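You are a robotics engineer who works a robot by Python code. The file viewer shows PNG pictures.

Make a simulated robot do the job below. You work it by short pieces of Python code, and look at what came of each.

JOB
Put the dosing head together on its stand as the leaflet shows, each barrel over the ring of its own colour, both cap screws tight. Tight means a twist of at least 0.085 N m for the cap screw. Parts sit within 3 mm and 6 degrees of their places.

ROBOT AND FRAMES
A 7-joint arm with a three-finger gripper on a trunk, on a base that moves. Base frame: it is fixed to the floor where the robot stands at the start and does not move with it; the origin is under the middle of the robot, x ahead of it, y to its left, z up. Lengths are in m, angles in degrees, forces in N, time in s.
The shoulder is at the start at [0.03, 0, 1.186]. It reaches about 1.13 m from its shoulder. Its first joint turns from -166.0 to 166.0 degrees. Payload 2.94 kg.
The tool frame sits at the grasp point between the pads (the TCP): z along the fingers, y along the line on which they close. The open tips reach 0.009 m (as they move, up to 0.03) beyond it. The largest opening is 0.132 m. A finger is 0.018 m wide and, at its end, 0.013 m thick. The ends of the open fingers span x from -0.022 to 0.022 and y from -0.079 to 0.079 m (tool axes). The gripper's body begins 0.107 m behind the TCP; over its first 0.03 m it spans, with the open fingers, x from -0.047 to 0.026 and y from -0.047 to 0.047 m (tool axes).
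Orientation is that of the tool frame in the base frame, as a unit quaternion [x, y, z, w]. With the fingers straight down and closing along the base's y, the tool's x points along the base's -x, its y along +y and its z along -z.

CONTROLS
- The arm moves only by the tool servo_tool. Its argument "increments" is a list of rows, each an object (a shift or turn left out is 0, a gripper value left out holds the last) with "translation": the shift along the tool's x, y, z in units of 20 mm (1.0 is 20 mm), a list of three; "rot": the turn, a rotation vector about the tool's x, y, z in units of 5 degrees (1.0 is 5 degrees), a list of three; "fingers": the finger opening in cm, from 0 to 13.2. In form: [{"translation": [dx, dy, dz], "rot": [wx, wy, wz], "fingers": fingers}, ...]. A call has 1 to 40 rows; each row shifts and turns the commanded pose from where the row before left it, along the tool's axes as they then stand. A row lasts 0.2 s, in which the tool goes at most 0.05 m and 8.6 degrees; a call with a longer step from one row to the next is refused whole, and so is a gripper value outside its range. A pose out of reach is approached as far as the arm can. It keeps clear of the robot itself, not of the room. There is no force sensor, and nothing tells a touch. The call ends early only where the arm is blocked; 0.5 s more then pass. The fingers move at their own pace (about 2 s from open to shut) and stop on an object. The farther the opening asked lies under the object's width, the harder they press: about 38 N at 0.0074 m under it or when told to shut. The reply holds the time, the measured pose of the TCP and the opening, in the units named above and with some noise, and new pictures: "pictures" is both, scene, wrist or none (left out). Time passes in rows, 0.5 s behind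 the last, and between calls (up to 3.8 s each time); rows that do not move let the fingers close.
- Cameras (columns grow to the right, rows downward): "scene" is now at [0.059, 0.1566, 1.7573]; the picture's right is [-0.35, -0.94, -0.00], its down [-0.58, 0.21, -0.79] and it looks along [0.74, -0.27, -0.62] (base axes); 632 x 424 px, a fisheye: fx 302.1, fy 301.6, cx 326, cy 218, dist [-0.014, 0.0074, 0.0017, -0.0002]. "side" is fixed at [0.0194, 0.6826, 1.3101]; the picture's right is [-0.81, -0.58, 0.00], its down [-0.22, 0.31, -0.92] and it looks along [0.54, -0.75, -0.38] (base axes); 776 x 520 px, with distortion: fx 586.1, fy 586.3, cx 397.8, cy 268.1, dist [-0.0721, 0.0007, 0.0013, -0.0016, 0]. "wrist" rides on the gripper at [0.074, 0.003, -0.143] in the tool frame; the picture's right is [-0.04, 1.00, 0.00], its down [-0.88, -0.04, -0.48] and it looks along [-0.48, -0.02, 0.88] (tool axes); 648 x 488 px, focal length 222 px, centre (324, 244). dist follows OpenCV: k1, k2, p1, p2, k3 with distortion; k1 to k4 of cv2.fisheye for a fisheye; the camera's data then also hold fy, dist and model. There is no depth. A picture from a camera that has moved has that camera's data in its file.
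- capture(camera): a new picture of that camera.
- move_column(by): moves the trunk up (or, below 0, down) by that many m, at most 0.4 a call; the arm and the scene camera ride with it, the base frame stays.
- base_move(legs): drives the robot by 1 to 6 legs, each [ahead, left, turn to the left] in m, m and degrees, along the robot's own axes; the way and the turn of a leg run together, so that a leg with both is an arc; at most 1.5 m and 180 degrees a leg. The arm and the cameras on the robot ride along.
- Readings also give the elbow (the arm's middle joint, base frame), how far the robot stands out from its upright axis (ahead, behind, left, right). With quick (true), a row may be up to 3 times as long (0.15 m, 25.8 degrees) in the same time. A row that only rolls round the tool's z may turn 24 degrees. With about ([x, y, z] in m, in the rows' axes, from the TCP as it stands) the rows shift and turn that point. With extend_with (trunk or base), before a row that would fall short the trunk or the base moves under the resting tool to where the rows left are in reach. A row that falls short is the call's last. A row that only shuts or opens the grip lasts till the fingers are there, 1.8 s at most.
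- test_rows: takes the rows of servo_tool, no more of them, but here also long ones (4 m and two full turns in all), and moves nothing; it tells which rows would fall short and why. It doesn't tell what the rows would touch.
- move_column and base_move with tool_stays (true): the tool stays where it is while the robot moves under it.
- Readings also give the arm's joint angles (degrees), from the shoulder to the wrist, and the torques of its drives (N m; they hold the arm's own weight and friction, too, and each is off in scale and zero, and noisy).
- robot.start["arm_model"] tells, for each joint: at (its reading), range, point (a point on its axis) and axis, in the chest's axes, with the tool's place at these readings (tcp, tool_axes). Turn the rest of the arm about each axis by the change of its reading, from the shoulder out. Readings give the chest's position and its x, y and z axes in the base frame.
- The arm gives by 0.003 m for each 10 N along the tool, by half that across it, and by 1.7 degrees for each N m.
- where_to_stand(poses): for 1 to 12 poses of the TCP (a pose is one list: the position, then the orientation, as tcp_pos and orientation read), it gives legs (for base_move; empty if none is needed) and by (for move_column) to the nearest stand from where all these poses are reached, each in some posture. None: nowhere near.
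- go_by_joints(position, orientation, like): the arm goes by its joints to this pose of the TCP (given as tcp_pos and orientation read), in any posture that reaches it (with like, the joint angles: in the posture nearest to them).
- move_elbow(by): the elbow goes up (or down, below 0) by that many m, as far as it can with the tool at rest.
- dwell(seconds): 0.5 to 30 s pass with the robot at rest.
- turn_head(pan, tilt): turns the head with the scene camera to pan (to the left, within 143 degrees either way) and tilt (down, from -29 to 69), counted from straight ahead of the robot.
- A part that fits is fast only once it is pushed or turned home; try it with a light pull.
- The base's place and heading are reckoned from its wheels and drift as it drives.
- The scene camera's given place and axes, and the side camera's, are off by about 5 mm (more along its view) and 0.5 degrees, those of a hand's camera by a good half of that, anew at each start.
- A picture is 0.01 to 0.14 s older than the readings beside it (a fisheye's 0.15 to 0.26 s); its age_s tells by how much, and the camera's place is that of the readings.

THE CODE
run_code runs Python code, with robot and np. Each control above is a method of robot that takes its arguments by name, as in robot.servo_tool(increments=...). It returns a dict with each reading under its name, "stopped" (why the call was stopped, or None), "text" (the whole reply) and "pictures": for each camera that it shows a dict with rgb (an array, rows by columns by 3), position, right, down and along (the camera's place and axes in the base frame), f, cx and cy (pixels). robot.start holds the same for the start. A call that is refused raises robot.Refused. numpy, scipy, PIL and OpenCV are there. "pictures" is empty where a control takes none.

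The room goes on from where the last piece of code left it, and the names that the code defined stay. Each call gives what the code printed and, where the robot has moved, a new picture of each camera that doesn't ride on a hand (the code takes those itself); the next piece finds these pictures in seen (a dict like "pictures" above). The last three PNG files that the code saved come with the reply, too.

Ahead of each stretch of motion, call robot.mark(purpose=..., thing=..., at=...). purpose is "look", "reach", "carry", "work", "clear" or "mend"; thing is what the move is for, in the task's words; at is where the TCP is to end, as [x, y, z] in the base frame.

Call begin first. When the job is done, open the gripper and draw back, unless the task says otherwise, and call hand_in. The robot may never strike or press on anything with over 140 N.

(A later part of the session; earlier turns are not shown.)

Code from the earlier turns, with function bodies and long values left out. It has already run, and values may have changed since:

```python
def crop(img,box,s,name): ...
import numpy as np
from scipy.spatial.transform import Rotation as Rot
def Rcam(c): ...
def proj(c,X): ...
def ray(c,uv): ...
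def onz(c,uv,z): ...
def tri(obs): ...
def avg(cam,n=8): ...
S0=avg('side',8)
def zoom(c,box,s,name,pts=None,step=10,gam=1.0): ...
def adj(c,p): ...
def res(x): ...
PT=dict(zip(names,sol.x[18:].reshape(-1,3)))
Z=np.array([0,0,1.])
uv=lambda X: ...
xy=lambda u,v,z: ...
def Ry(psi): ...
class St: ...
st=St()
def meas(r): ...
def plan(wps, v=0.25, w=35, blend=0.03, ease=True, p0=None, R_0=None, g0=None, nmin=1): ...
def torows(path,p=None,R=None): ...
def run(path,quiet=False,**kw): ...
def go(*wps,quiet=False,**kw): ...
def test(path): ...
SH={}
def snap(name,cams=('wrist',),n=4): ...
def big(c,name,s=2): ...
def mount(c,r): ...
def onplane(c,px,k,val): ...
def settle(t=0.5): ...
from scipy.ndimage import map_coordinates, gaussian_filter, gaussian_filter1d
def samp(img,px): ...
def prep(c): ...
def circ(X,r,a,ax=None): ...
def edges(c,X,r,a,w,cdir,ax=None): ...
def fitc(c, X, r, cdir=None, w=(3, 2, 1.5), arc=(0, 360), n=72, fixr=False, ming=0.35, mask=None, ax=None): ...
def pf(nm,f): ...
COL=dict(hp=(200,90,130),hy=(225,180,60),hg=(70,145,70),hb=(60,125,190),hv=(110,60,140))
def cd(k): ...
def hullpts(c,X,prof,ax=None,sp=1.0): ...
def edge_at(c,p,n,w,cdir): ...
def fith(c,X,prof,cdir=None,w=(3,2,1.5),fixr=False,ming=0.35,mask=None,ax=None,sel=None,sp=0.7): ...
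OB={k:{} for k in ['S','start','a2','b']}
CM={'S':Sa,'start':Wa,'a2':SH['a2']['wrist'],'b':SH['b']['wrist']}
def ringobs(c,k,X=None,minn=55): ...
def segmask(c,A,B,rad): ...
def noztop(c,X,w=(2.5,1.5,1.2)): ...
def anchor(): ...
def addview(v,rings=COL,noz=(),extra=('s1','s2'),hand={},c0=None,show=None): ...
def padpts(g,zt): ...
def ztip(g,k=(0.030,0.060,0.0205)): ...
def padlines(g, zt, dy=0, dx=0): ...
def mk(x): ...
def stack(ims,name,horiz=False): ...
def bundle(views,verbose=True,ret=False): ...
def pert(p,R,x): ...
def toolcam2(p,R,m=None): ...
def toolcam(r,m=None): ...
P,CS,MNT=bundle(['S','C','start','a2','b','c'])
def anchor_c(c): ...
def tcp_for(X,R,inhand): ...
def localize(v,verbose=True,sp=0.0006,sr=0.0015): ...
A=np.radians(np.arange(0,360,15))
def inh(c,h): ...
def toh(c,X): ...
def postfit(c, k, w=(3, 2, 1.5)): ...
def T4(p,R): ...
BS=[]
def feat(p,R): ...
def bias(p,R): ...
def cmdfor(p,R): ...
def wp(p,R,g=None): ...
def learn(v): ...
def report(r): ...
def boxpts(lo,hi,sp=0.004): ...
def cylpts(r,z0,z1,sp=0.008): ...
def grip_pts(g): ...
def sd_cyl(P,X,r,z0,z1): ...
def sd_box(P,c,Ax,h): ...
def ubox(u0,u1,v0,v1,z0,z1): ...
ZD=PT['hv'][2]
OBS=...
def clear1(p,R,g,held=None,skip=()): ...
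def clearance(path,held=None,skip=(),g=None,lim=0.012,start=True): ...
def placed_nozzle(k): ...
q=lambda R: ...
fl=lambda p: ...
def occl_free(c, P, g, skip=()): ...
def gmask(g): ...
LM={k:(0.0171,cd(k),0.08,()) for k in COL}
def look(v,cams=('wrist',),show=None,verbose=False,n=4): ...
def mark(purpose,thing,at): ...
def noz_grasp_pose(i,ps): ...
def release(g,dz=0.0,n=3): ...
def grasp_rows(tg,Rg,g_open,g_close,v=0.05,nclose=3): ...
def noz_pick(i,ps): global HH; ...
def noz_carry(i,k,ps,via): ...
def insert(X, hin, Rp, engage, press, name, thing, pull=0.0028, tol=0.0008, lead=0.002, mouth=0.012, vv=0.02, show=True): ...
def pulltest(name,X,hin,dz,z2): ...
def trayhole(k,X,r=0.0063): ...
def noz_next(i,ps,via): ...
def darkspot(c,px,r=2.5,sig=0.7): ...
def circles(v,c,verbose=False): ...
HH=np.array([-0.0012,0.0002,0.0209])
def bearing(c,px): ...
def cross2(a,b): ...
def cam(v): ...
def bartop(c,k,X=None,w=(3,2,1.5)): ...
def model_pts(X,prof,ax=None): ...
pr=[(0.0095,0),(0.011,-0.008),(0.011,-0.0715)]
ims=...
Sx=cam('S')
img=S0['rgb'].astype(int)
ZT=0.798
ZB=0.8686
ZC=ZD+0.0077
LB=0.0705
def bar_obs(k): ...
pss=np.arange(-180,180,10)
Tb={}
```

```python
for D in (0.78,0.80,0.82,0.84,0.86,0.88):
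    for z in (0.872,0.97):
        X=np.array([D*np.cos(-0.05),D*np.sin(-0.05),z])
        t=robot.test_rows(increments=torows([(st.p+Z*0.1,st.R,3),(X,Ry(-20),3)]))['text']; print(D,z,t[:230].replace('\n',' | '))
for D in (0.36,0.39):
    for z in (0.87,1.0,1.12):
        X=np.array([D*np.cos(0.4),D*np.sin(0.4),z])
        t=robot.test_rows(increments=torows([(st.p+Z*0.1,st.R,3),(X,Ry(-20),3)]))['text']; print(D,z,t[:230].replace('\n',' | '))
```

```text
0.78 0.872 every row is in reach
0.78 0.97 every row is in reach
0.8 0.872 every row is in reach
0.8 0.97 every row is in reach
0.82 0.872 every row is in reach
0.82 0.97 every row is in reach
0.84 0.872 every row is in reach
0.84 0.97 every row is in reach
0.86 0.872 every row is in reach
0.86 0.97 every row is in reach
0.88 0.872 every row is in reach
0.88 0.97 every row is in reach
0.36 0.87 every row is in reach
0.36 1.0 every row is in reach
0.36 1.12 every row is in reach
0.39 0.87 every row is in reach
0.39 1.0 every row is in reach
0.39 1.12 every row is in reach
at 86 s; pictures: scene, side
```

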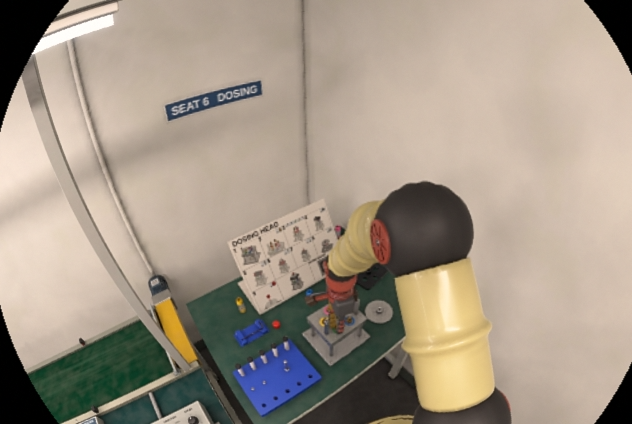

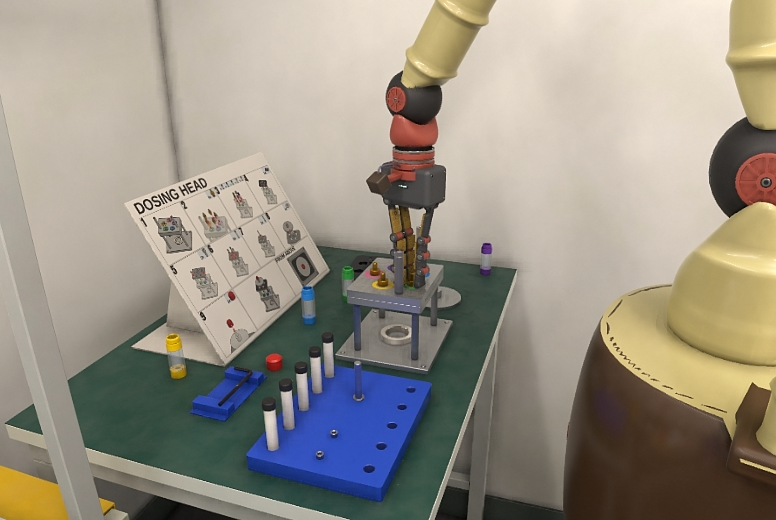

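```python
HELD=[]
mark('clear','last nozzle',st.p+Z*0.1)
release(2.4,-0.0028,2)
pa=plan([(st.p+Z*0.075,None,2.4),(st.p+Z*0.10,None,3.2)],v=0.15); clearance(pa,skip=('deck',)); run(pa)
c=look('n4e',show='a.png'); learn('n4e')
mv=xy(0.10,-0.26,0)
mark('reach','violet barrel (stand from which all barrels are in reach)',st.p+mv)
r=robot.base_move(legs=[[float(mv[0]),float(mv[1]),0.0]]); print(r['text']); st.last=r
```

```text
clearance {'nhg': (np.float64(3.3), 0), 'nhy': (np.float64(5.2), 0), 'nshy': (np.float64(5.8), 0), 'nshg': (np.float64(8.5), 0)} rows 6
t=88.8 uvz [ 473.3 -195.3 1051.6] err [ 1.2 -0.2 -1. ] rot [-0.02 -0.03  0.51] gap 0.0316 q [5.5, 1.2, 29.2, 104.5, 0.3, 44.7, 86.4] tq [0.24, -20.5, -20.27, -10.1, -0.08, -0.18, 0.05] 
loc n4e [ 473.02 -195.45 1051.51] corr [-0.27 -0.19 -0.09] [ 0.05 -0.01 -0.08] sd [0.19 0.23 0.3 ] tilt [ 0.16 -0.01] res 0.4
  seen ['hp', 'hy', 'hg', 'hb', 'Th1', 'Th2']
  off [0.85 2.33 0.82] [-0.23  0.01  0.38] pred [-0.08  2.7   1.89]
time: 91.2
tcp_pos: [0.6795, -0.254, 1.0515]
orientation: [0.718, 0.696, 0.002, -0.001]
finger_gap: 0.0316
joint angles: [5.5, 1.2, 29.2, 104.5, 0.3, 44.7, 86.4]
joint torques: [-0.16, -20.68, -20.25, -10.4, -0.05, -0.33, 0.03]
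elbow: [0.3544, -0.2274, 1.5836]
trunk travel left (down, up): [-0.253, 0.287]
robot x, y, heading: [0.1685, -0.2162, -0.0]
stands out: [0.565, 0.29, 0.274, 0.27]
chest position: [0.1744, -0.2127, 1.1877]
chest axes: [[1.0, 0.0061, -0.0042], [-0.0061, 1.0, -0.0003], [0.0042, 0.0003, 1.0]]
head pan, tilt: [-20.2, 38.1]
at 91 s; pictures: scene, side, a.png
```

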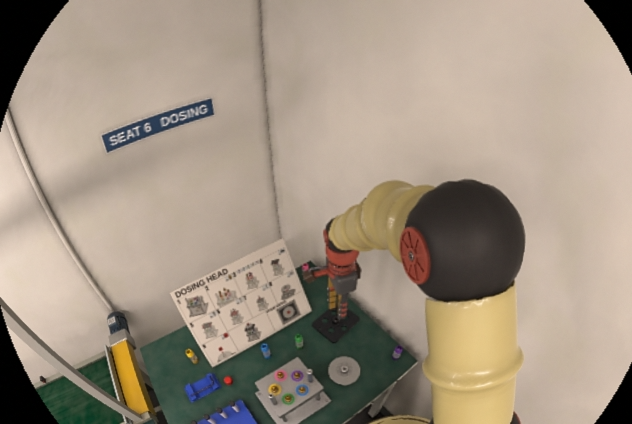

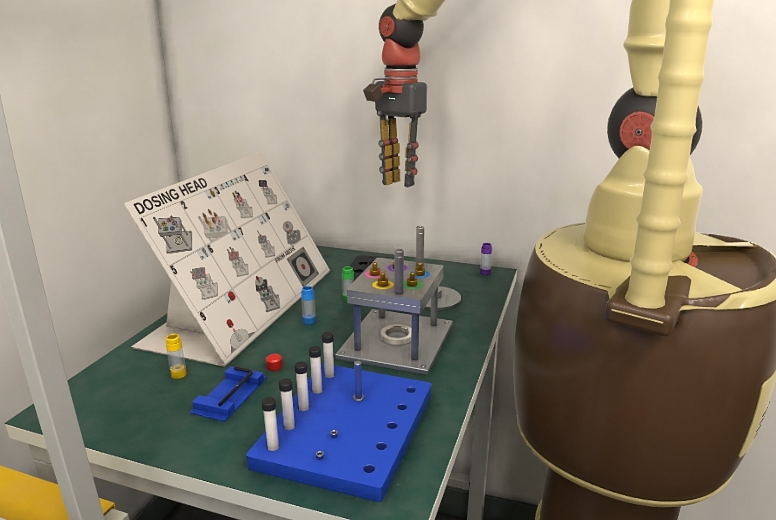

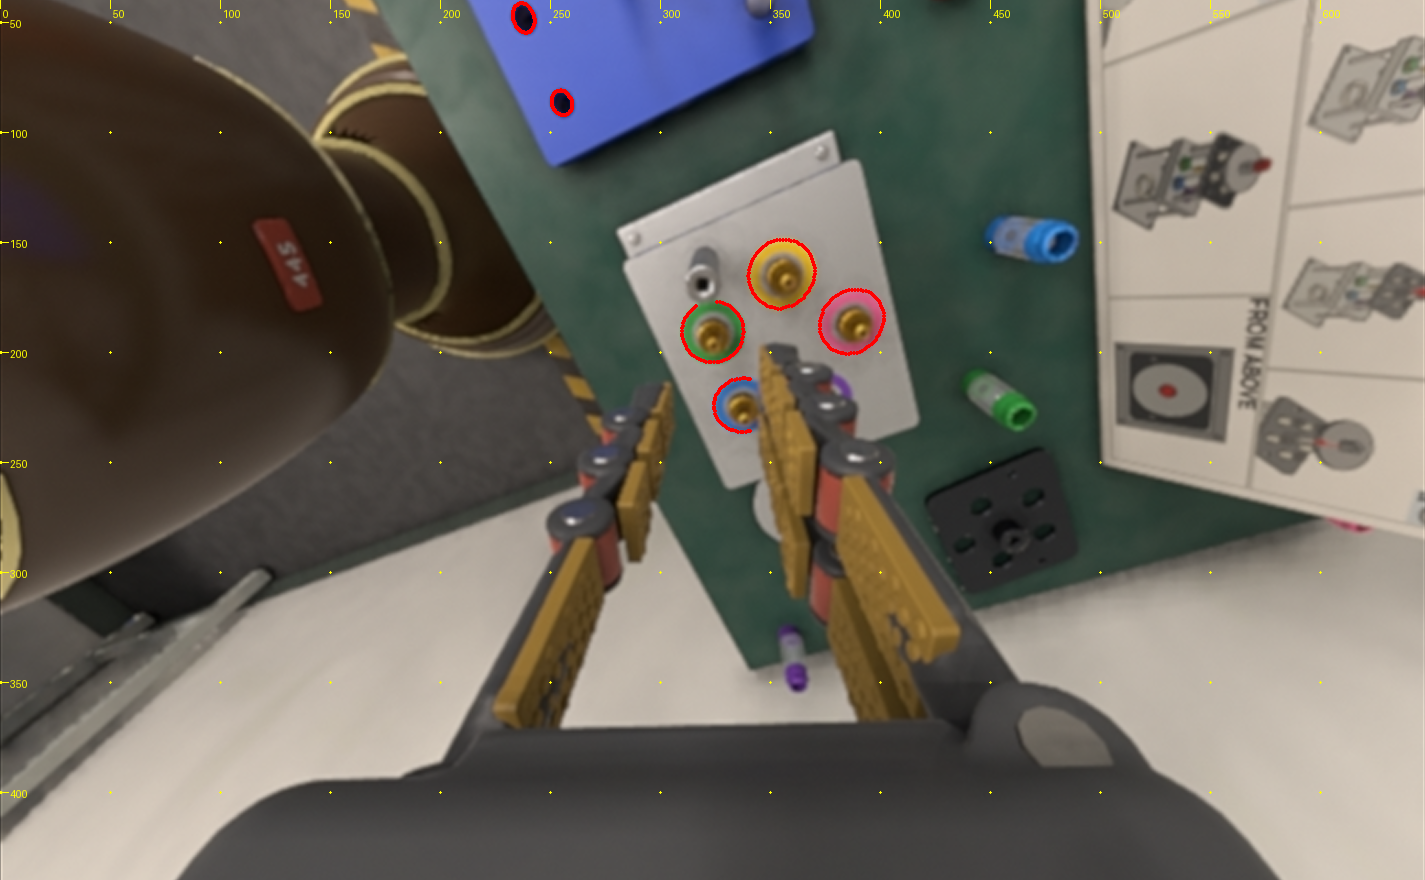

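```python
settle()
for k in 'bgyv': LM['B'+k]=(0.0068,(1,1,1),0.25,('B'+k,))
v='m0'; snap(v,('wrist','side','scene'),6); CM[v]=SH[v]['wrist']; c=toolcam(SH[v]['r']); c['rgb']=CM[v]['rgb']
pts=np.concatenate([proj(c,circ(PT[k],LM[k][0],A)) for k in LM if (PT[k]-c['position'])@c['along']>0.05])
zoom(c,(0,0,648,400),2.3,'a.png',pts=pts,step=50)
E=circles(v,c,True)
```

```text
t=91.8 uvz [ 570.8 -446.5 1051.8] err [  98.  -251.1   -0. ] rot [ 0.11 -0.05  0.52] gap 0.0316 q [5.5, 1.2, 29.2, 104.5, 0.3, 44.7, 86.4] tq [-0.24, -19.96, -20.24, -10.68, -0.14, -0.18, 0.11] 
hb [ 468.72 -239.08  923.09] r=17.18 rms=0.11 n=24 px=[131.77  17.82]
hv [ 513.77 -253.4   923.1 ] r=17.18 rms=0.09 n=45 px=[183.81  12.71]
dtop [ 481.27 -406.11  804.33] r=52.94 rms=0.10 n=72 px=[266.07 170.01]
Bg [ 647.32 -345.21  868.6 ] r=7.47 rms=0.13 n=52 px=[353.52  75.57]
at 92 s; pictures: scene, side, a.png
```

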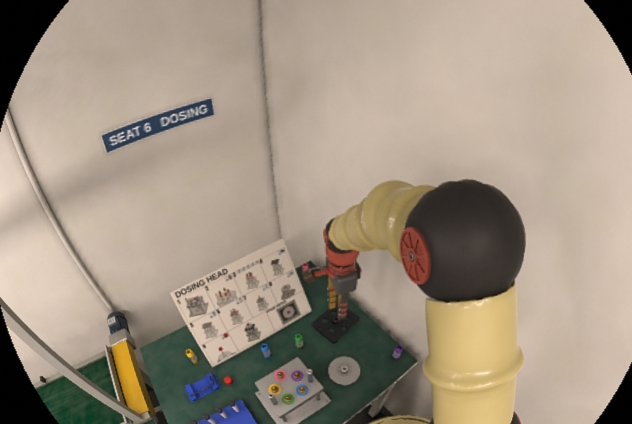

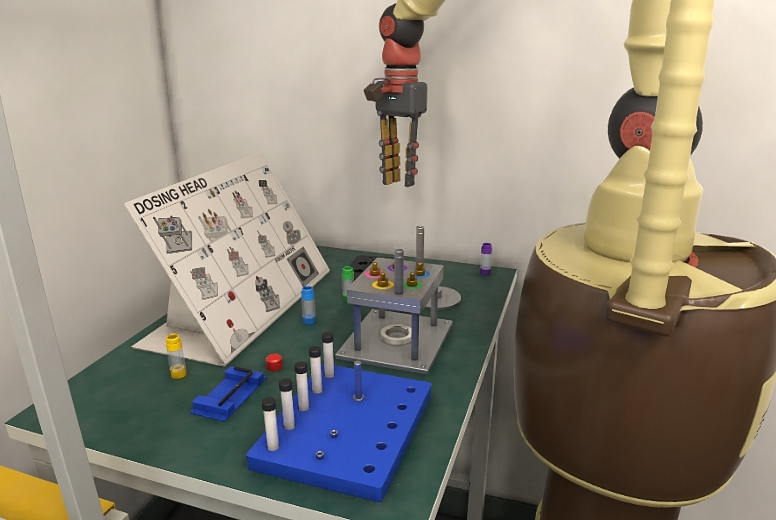

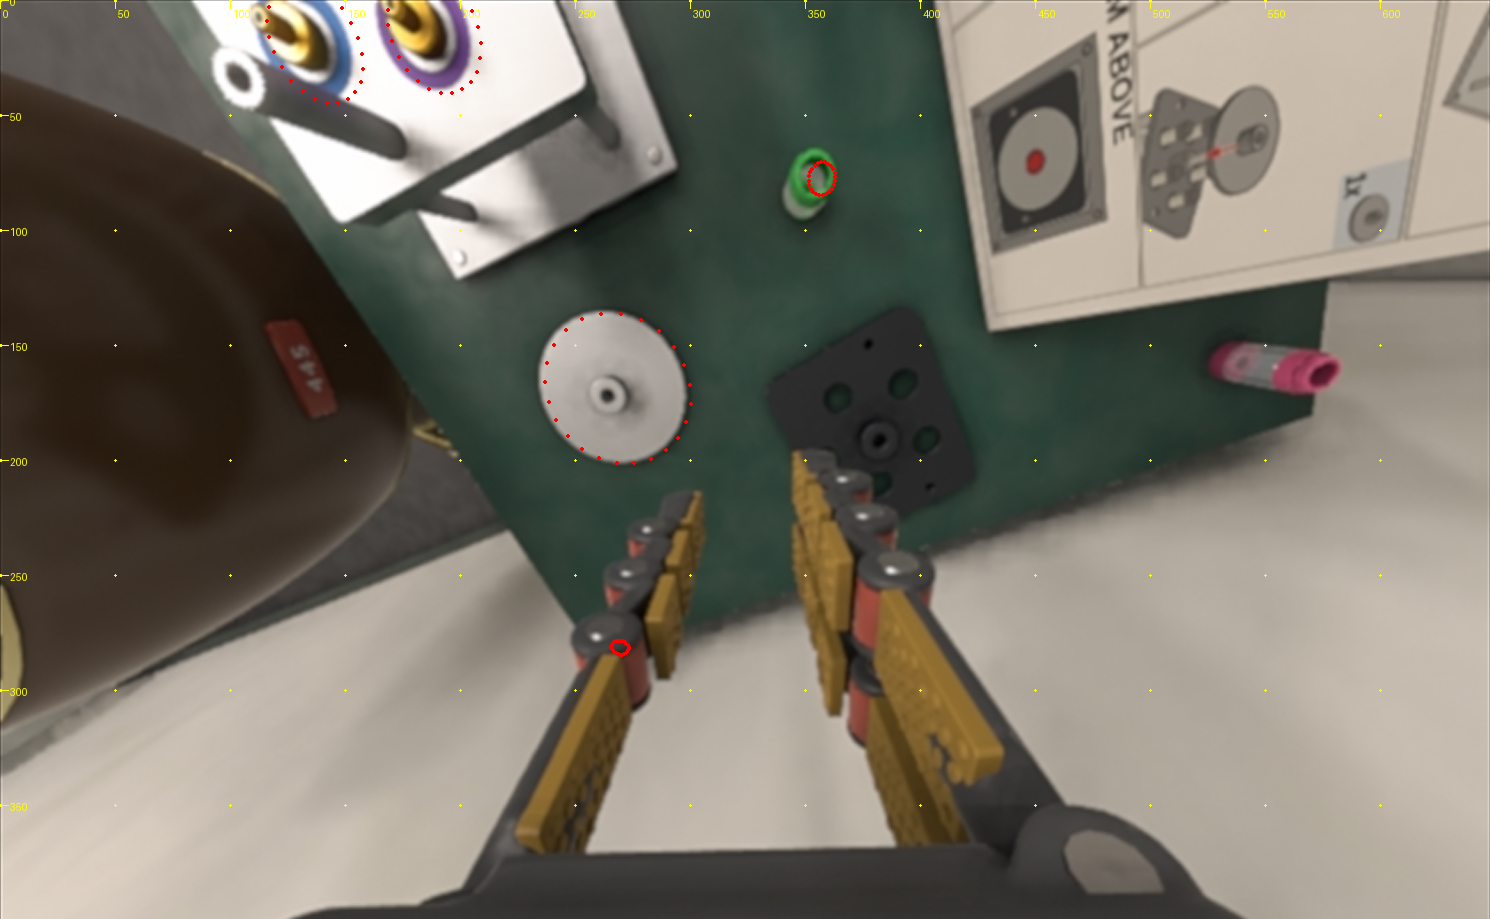

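```python
TC=dict(t=xy(0.0035,-0.0029,0),yaw=0.0,c=xy(0.57,-0.447,0))
def meas0(r): return np.array(r['tcp_pos']),Rot.from_quat(r['orientation']).as_matrix()
def meas(r):
    p,R=meas0(r)
    if r['time']>90:
        Q=Rot.from_euler('z',TC['yaw']).as_matrix(); return Q@(p-TC['c'])+TC['c']+TC['t'],Q@R
    return p,R
c=toolcam(SH['m0']['r']); c['rgb']=CM['m0']['rgb']; circles('m0',c,True); OB['m0']['postR']=(fitc(c,PT['postR'],0.007,(-1,-1,-1))['px'],0.25)
c=localize('m0',sp=0.002,sr=0.003)
dR=Rot.from_matrix(c['tR']@meas(SH['m0']['r'])[1].T).as_rotvec(); print(np.degrees(dR))
TC['t']=TC['t']+(c['tp']-meas(SH['m0']['r'])[0])*[1,1,0]; TC['yaw']=dR[2]*0.7
c=localize('m0'); disp=(c['tp']-CS['n4e']['tp'])*[1,1,0]; print('disp',uv(disp)*1000,np.degrees(Rot.from_matrix(c['tR']@CS['n4e']['tR'].T).as_rotvec()))
st.p=st.p+disp; SH['m0']['cmd']=(st.p.copy(),st.R.copy(),st.g)
BS=[(b[0]+disp,b[1],b[2],b[3]) for b in BS]; NOLD=len(BS)
def bias(p,R):
    F=np.array([feat(b[0],b[1]) for b in BS]); Y=np.array([b[2] for b in BS]); f=feat(p,R); n=len(BS); t=np.arange(n)
    def kern(A,B,ta,tb):
        d2=((A[:,None]-B[None])**2).sum(-1); dt=np.abs(ta[:,None]-tb[None]); ep=(ta[:,None]>=NOLD)&(tb[None]>=NOLD)
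        return 4+3*np.exp(-d2/2)+0.15*np.exp(-d2*25/2)+0.25*np.exp(-dt/8.)+ep*(1+1.5*np.exp(-d2/4))
    K=kern(F,F,t,t)+np.eye(n)*0.3
    return (kern(f[None],F,np.array([max(n-1.,NOLD)]),t)@np.linalg.solve(K,Y))[0]
learn('m0')
ob=[]
for v in ['m0','a2','n2c','g']:
    cc=cam(v); X=PT['Bp']
    if v=='m0': X=onz(cc,(574.5,161.5),ZB); print(uv(X)*1000); PT['Bp']=X
    f=fitc(cc,X,0.0068,(1,1,1)); pf('pink '+v,f)
    if v=='m0': PT['Bp']=f['X']
OBS['Bp']=('c',PT['Bp'],.012,ZT,ZB)
zoom(c,(515,135,595,185),14,'a.png',pts=proj(c,model_pts(PT['Bp'],[(0.010,0),(0.012,-0.008),(0.012,-0.0705)])))
zoom(c,(325,125,435,235),11,'b.png',gam=0.5)
zoom(c,(410,0,648,150),6,'c.png')
```

```text
hv [ 517.28 -256.31  923.1 ] r=17.18 rms=0.08 n=43 px=[183.83  12.71]
dtop [ 484.77 -409.01  804.33] r=52.94 rms=0.10 n=72 px=[266.07 170.01]
Bg [ 650.82 -348.11  868.6 ] r=7.47 rms=0.13 n=52 px=[353.53  75.57]
loc m0 [ 574.2  -449.17 1051.63] corr [-0.06  0.23 -0.17] [ 0.04 -0.03  0.06] sd [0.6  0.53 0.37] tilt [0.23 0.14] res 0.12
[ 0.0417 -0.0138  0.0609]
loc m0 [ 574.21 -449.14 1051.65] corr [ 0.02  0.03 -0.15] [ 0.02 -0.02  0.02] sd [0.32 0.3  0.29] tilt [0.22 0.13] res 0.16
disp [ 101.1947 -253.6881    0.    ] [ 0.1446 -0.023   0.465 ]
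  off [0.85 2.33 0.96] [-0.1  -0.06  0.84] pred [0.56 2.42 1.15]
[ 903.9966 -550.4366  868.6   ]
pink m0 [ 904.6  -551.93  868.6 ] r=7.06 rms=0.22 n=66 px=[574.85 162.39]
pink a2 [ 905.84 -555.19  868.6 ] r=5.76 rms=0.22 n=48 px=[243.51 369.12]
pink n2c [ 902.49 -552.93  868.6 ] r=6.40 rms=0.18 n=67 px=[157.9  386.59]
pink g [ 896.75 -546.95  868.6 ] r=3.49 rms=0.18 n=45 px=[186.5  391.37]
at 92 s; pictures: a.png, b.png, c.png
```

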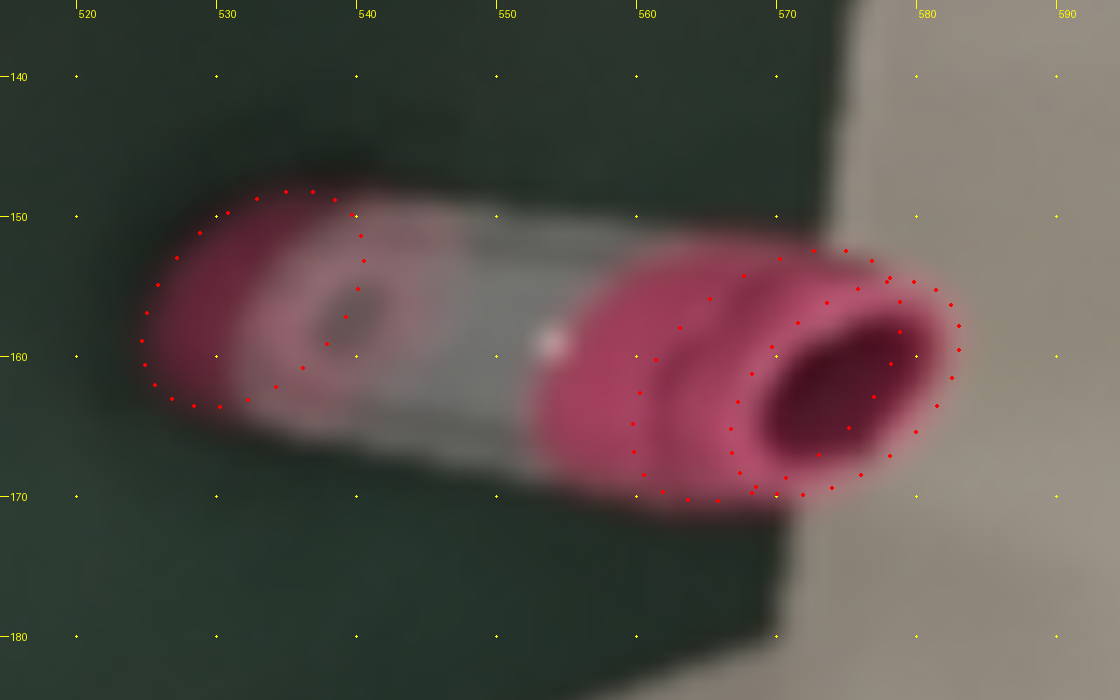

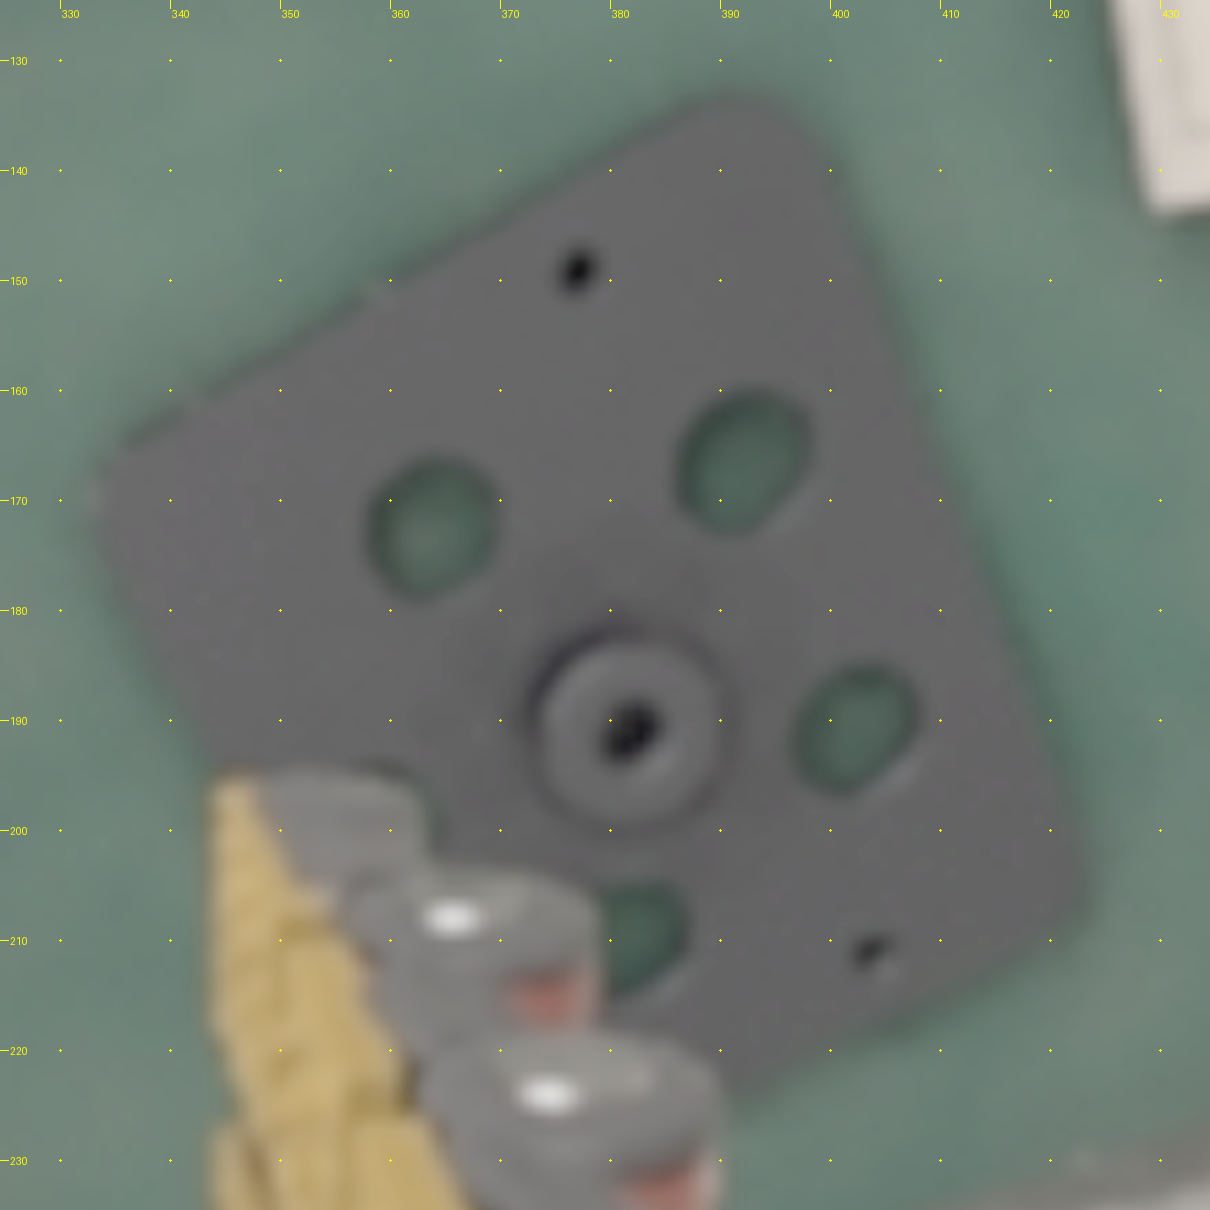

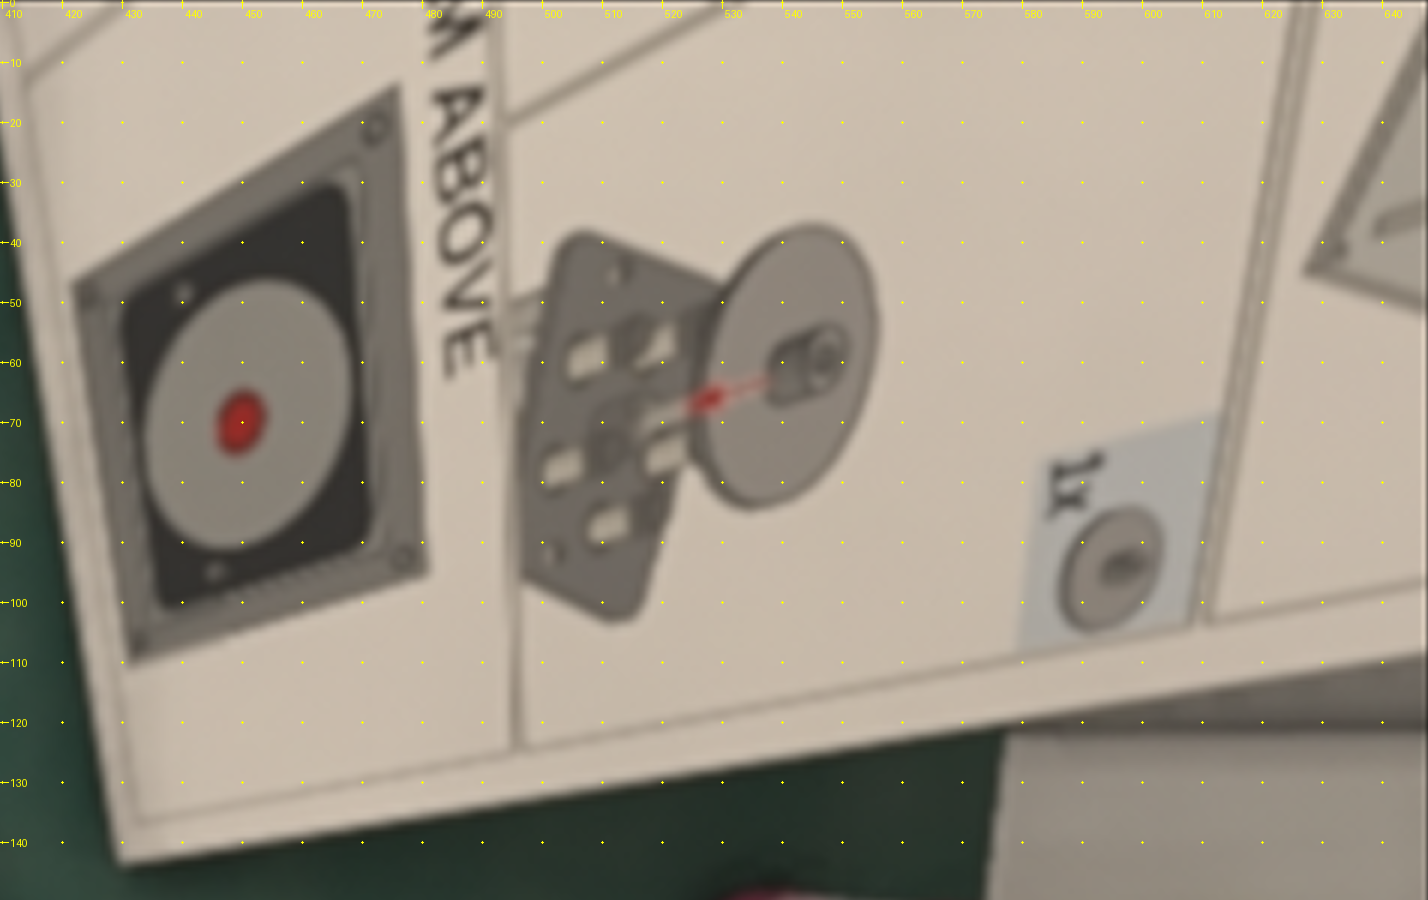

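```python
Q=Rot.from_euler('z',0.42,degrees=True).as_matrix(); st.R=Q@st.R; BS.pop()
BS=[(st.p+Q@(b[0]-st.p),Q@b[1],b[2],b[3]) for b in BS]; SH['m0']['cmd']=(st.p.copy(),st.R.copy(),st.g); learn('m0')
LM['Bp']=(0.0068,(1,1,1),0.3,('Bp',))
HB=np.array([0,0.00034,0.004])
BAR=np.concatenate([cylpts(.012,.012,.0745,.004),cylpts(.01,.004,.012,.004)])
def bar_pose(k,ps): return tcp_for(PT['B'+k],Ry(ps),HB),Ry(ps)
def bar_approach(k,ps,via,first=[],v=0.22):
    tg,Rg=bar_pose(k,ps)
    pa=plan(first+[wp(xy(*p),Ry(a),3.6) for p,a in via]+[wp(tg+Z*0.075,Rg,3.6),wp(tg+Z*0.03,Rg,3.6)],v=v,blend=0.03)
    s=clearance(pa,skip=('deck',)); assert all(v[0]>1.5 for v in s.values()); test(pa)
    mark('reach',NAME[k]+' barrel',tg); run(pa); settle(); v='b%sa'%k
    own=LM.pop('B'+k); c=look(v,show='c.png'); 
    f=fitc(c,PT['B'+k],0.007,(1,1,1)); pf('bore',f); f2=fitc(c,f['X'],0.0098,None,w=(1.5,1.2)); pf('rim',f2)
    learn(v); print('moved by',uv(f['X']-PT['B'+k])*1000); PT['B'+k]=f['X']; print('part in tool',toh(c,PT['B'+k])*1000)
    zoom(c,(290,185,360,255),12,'b.png',pts=proj(c,model_pts(PT['B'+k],[(0.007,0),(0.010,0),(0.012,-0.0705)])))
NAME=dict(v='violet',b='blue',g='green',y='yellow',p='pink')
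bar_approach('v',-100,[])
```

```text
off [0.85 2.33 0.96] [-0.1  -0.06  0.42] pred [0.56 2.42 1.15]
  clearance {'Bv': (np.float64(7.3), 8), 'wall': (np.float64(11.2), 8)} rows 9
every row is in reach
t=94.6 uvz [ 412.8 -576.5  902.7] err [ 1.3 -0.7  0.1] rot [ 0.16 -0.04 -0.08] gap 0.0356 q [31.0, 6.1, 40.7, 109.7, 0.6, 23.5, 51.5] tq [-0.02, -20.36, -18.74, -6.91, -0.11, -0.2, 0.07] 
t=95.1 uvz [ 412.6 -576.7  902.2] err [ 1.1 -0.8 -0.4] rot [ 0.16 -0.04 -0.08] gap 0.0356 q [30.9, 6.0, 40.7, 109.7, 0.6, 23.6, 51.6] tq [0.26, -20.17, -18.75, -6.51, -0.09, -0.22, 0.06] 
loc bva [ 412.6  -576.66  902.2 ] corr [0. 0. 0.] [0. 0. 0.] sd [0.6 0.6 0.6] tilt [0.04 0.16] res None
  seen []
bore [ 412.51 -574.83  868.6 ] r=7.85 rms=0.24 n=43 px=[324.5  219.51]
rim [ 412.37 -575.48  868.6 ] r=10.30 rms=0.21 n=51 px=[324.51 220.26]
  off [1.85 0.93 0.19] [ 0.01 -0.05  0.27] pred [0.71 1.74 0.59]
moved by [0.7093 1.074  0.    ]
part in tool [ 1.6977 -0.4217 33.6049]
at 95 s; pictures: scene, side, c.png, b.png
```

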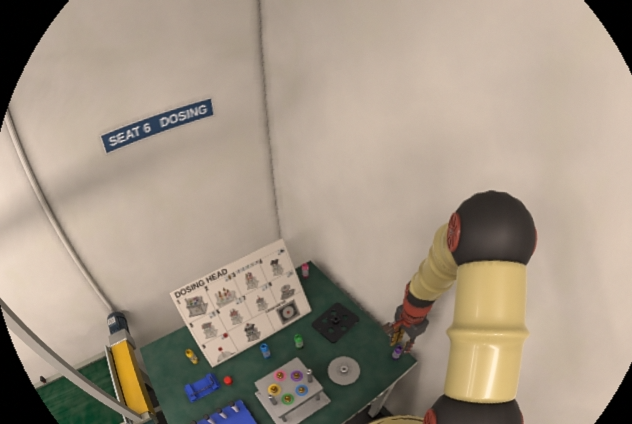

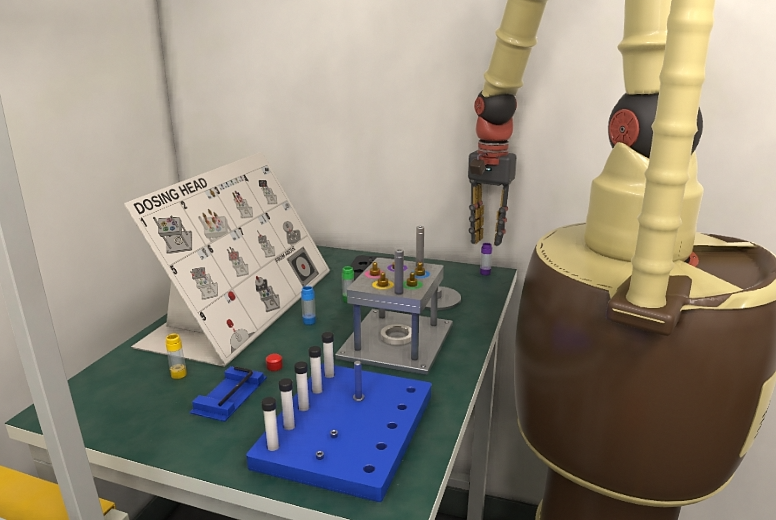

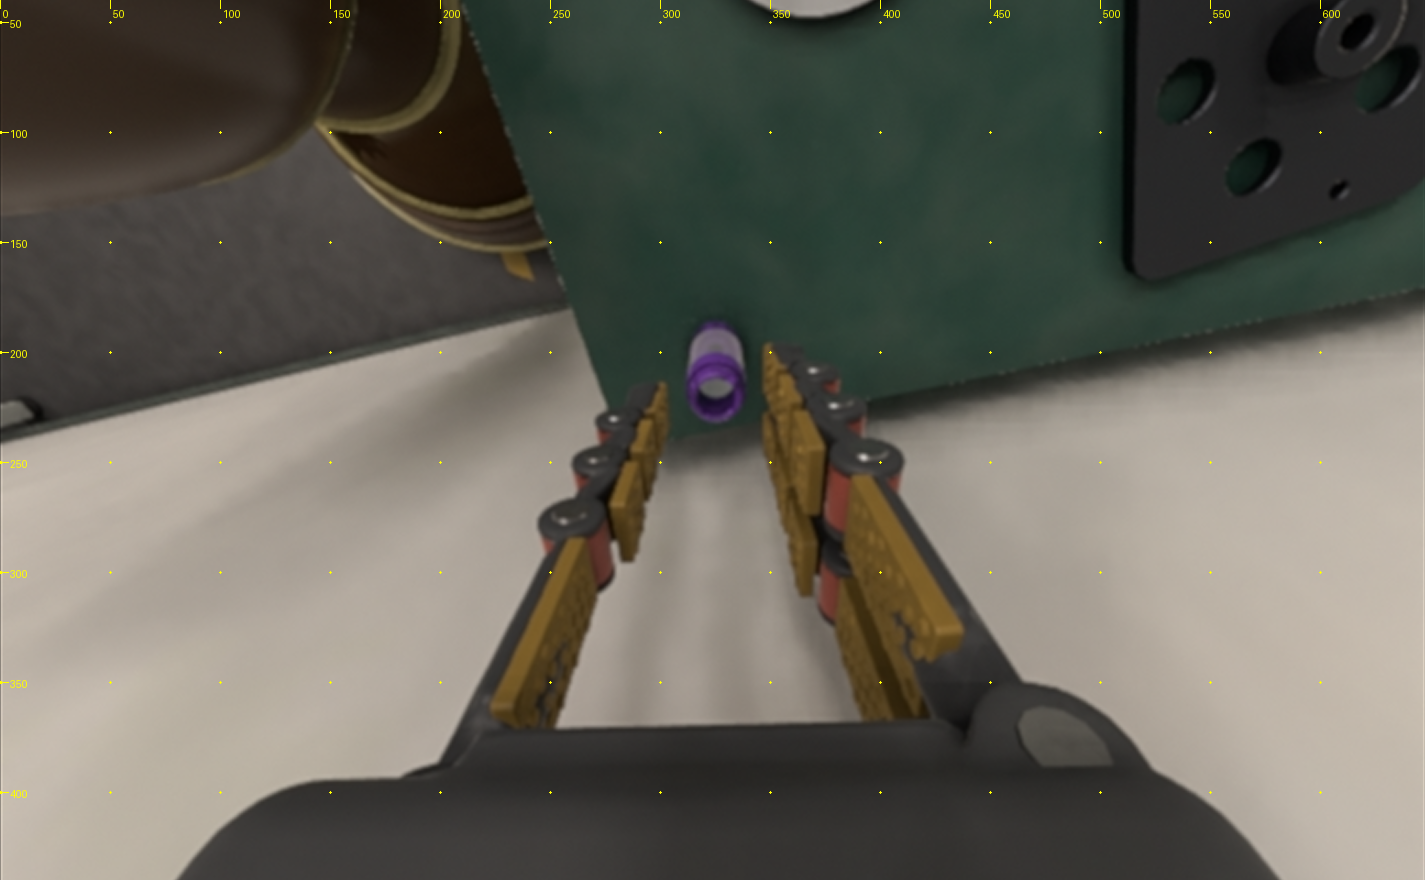

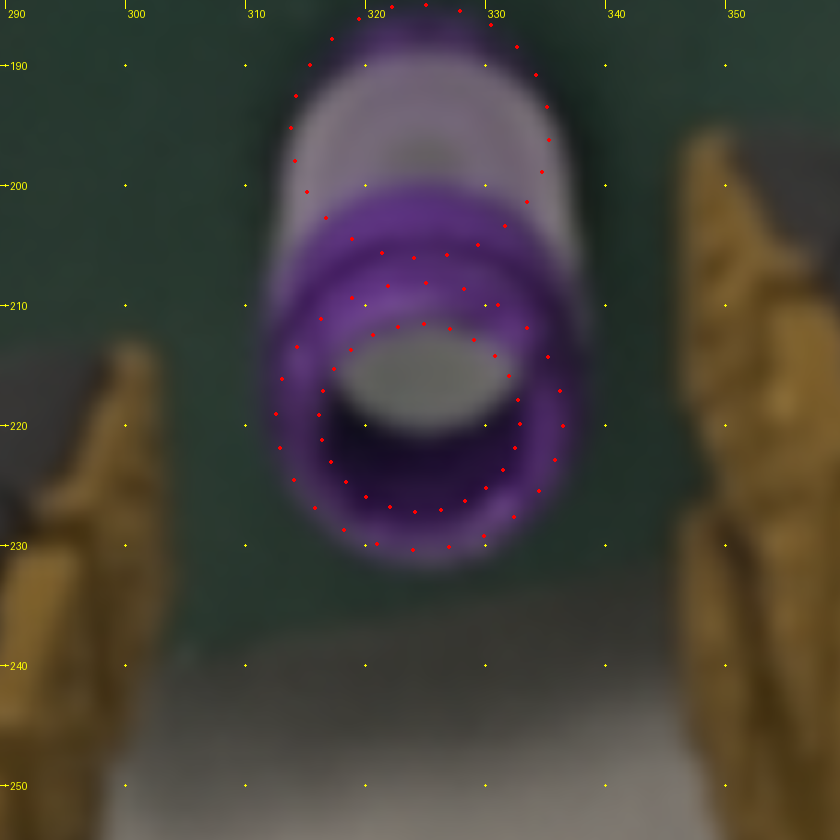

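```python
PT['Bv']=xy(0.4124,-0.5755,ZB)
def bar_pick(k,ps):
    global HH,HELD
    tg,Rg=bar_pose(k,ps); OBS.pop('B'+k,None); LM.pop('B'+k,None)
    pa=grasp_rows(tg,Rg,3.3,1.5,v=0.06); s=clearance(pa,lim=0.008); assert all(v[0]>2 for v in s.values())
    run(pa); HELD=[BAR]; c=look('b%sb'%k); h=toh(c,PT['B'+k]); print('part in tool',h*1000)
    assert 0.0222<st.last['finger_gap']<0.0242
    HH=np.array([0,HB[1],h[2]])
def bar_carry(k,ps,via,first_up=0.04,v=0.22):
    Rp=Ry(ps); tg=tcp_for(PT['h'+k]*[1,1,0]+Z*(ZC+LB+0.012+0.006),Rp,HH); mark('carry',NAME[k]+' barrel to its nozzle',tg-Z*0.018)
    pa=plan([(st.p+Z*first_up,None,None)]+[wp(xy(*p),Ry(a),None) for p,a in via]+[wp(tg+Z*0.025,Rp),wp(tg,Rp)],v=v,blend=0.03)
    s=clearance(pa,held=BAR,skip=('table',),g=0.0233); assert all(v[0]>2.5 for v in s.values()); test(pa)
    run(pa); settle(); v='b%sc'%k; c=look(v,cams=('wrist','side'),show='a.png'); learn(v); print('foot - nozzle',uv(inh(c,HH+[0,0,LB])-PT['h'+k])*1000)
    bar_show(v,k)
def bar_show(v,k,name='b.png'):
    c=CS[v]; ax=-c['tR'][:,2]; pts=model_pts(inh(c,HH),[(0.007,0),(0.0105,0),(0.012,-LB)],ax); ims=[zoom(c,(300,185,350,260),12,None,pts=proj(c,pts))]
    if 'side' in SH[v]:
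        Sx=dict(CS['S']); Sx['rgb']=SH[v]['side']['rgb']; u0,v0=np.int32(proj(Sx,PT['h'+k])[0])
        ims.append(zoom(Sx,(u0-20,v0-65,u0+20,v0+10),12,None,pts=proj(Sx,np.r_[model_pts(inh(c,HH),[(0.012,-LB)],ax),model_pts(PT['h'+k],[(0.0035,0.0197)])[::3]])))
    stack(ims,name,True)
bar_pick('v',-100)
bar_carry('v',-120,[((0.44,-0.52,0.99),-104),((0.525,-0.36,1.055),-116),((0.53,-0.28,1.055),-120)])
```

```text
clearance {} rows 8
t=98.0 uvz [ 414.1 -574.4  873.2] err [2.1 1.  0.6] rot [-0.08 -0.31  0.09] gap 0.0224 q [30.8, 8.8, 42.7, 108.4, 0.5, 19.8, 51.5] tq [-0.34, -20.37, -18.66, -6.32, -0.21, -0.43, 0.14] 
loc bvb [ 414.15 -574.42  873.2 ] corr [0. 0. 0.] [0. 0. 0.] sd [0.6 0.6 0.6] tilt [ 0.31 -0.08] res None
  seen []
part in tool [-1.3598 -1.5624  4.5918]
  clearance {'nshv': (np.float64(10.3), 12), 'wall': (np.float64(11.6), 0)} rows 13
every row is in reach
t=101.7 uvz [ 517.8 -255.1 1022.4] err [ 1.   0.8 -1.5] rot [-0.21 -0.08  0.45] gap 0.0224 q [-18.5, -8.4, 33.3, 117.7, -0.3, 37.0, 121.3] tq [0.24, -15.13, -18.0, -9.01, -0.11, -0.34, 0.07] 
t=102.2 uvz [ 517.8 -255.1 1022.4] err [ 1.   0.8 -1.5] rot [-0.32 -0.12  0.45] gap 0.0224 q [-18.6, -8.4, 33.3, 117.7, -0.4, 37.0, 121.3] tq [0.15, -15.18, -18.15, -9.22, -0.14, -0.27, 0.05] 
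loc bvc [ 516.73 -256.06 1021.84] corr [-1.08 -0.95 -0.56] [ 0.03 -0.02 -0.15] sd [0.14 0.12 0.33] tilt [ 0.15 -0.29] res 0.59
  seen ['hp', 'hy', 'hg', 'hb', 'hv', 'Th1', 'Th2', 'Bb']
  off [ 0.17  2.53 -0.62] [-0.33 -0.06  0.59] pred [0.21 2.7  1.44]
foot - nozzle [ 0.1663 -0.5414 23.644 ]
at 102 s; pictures: scene, side, a.png, b.png
```

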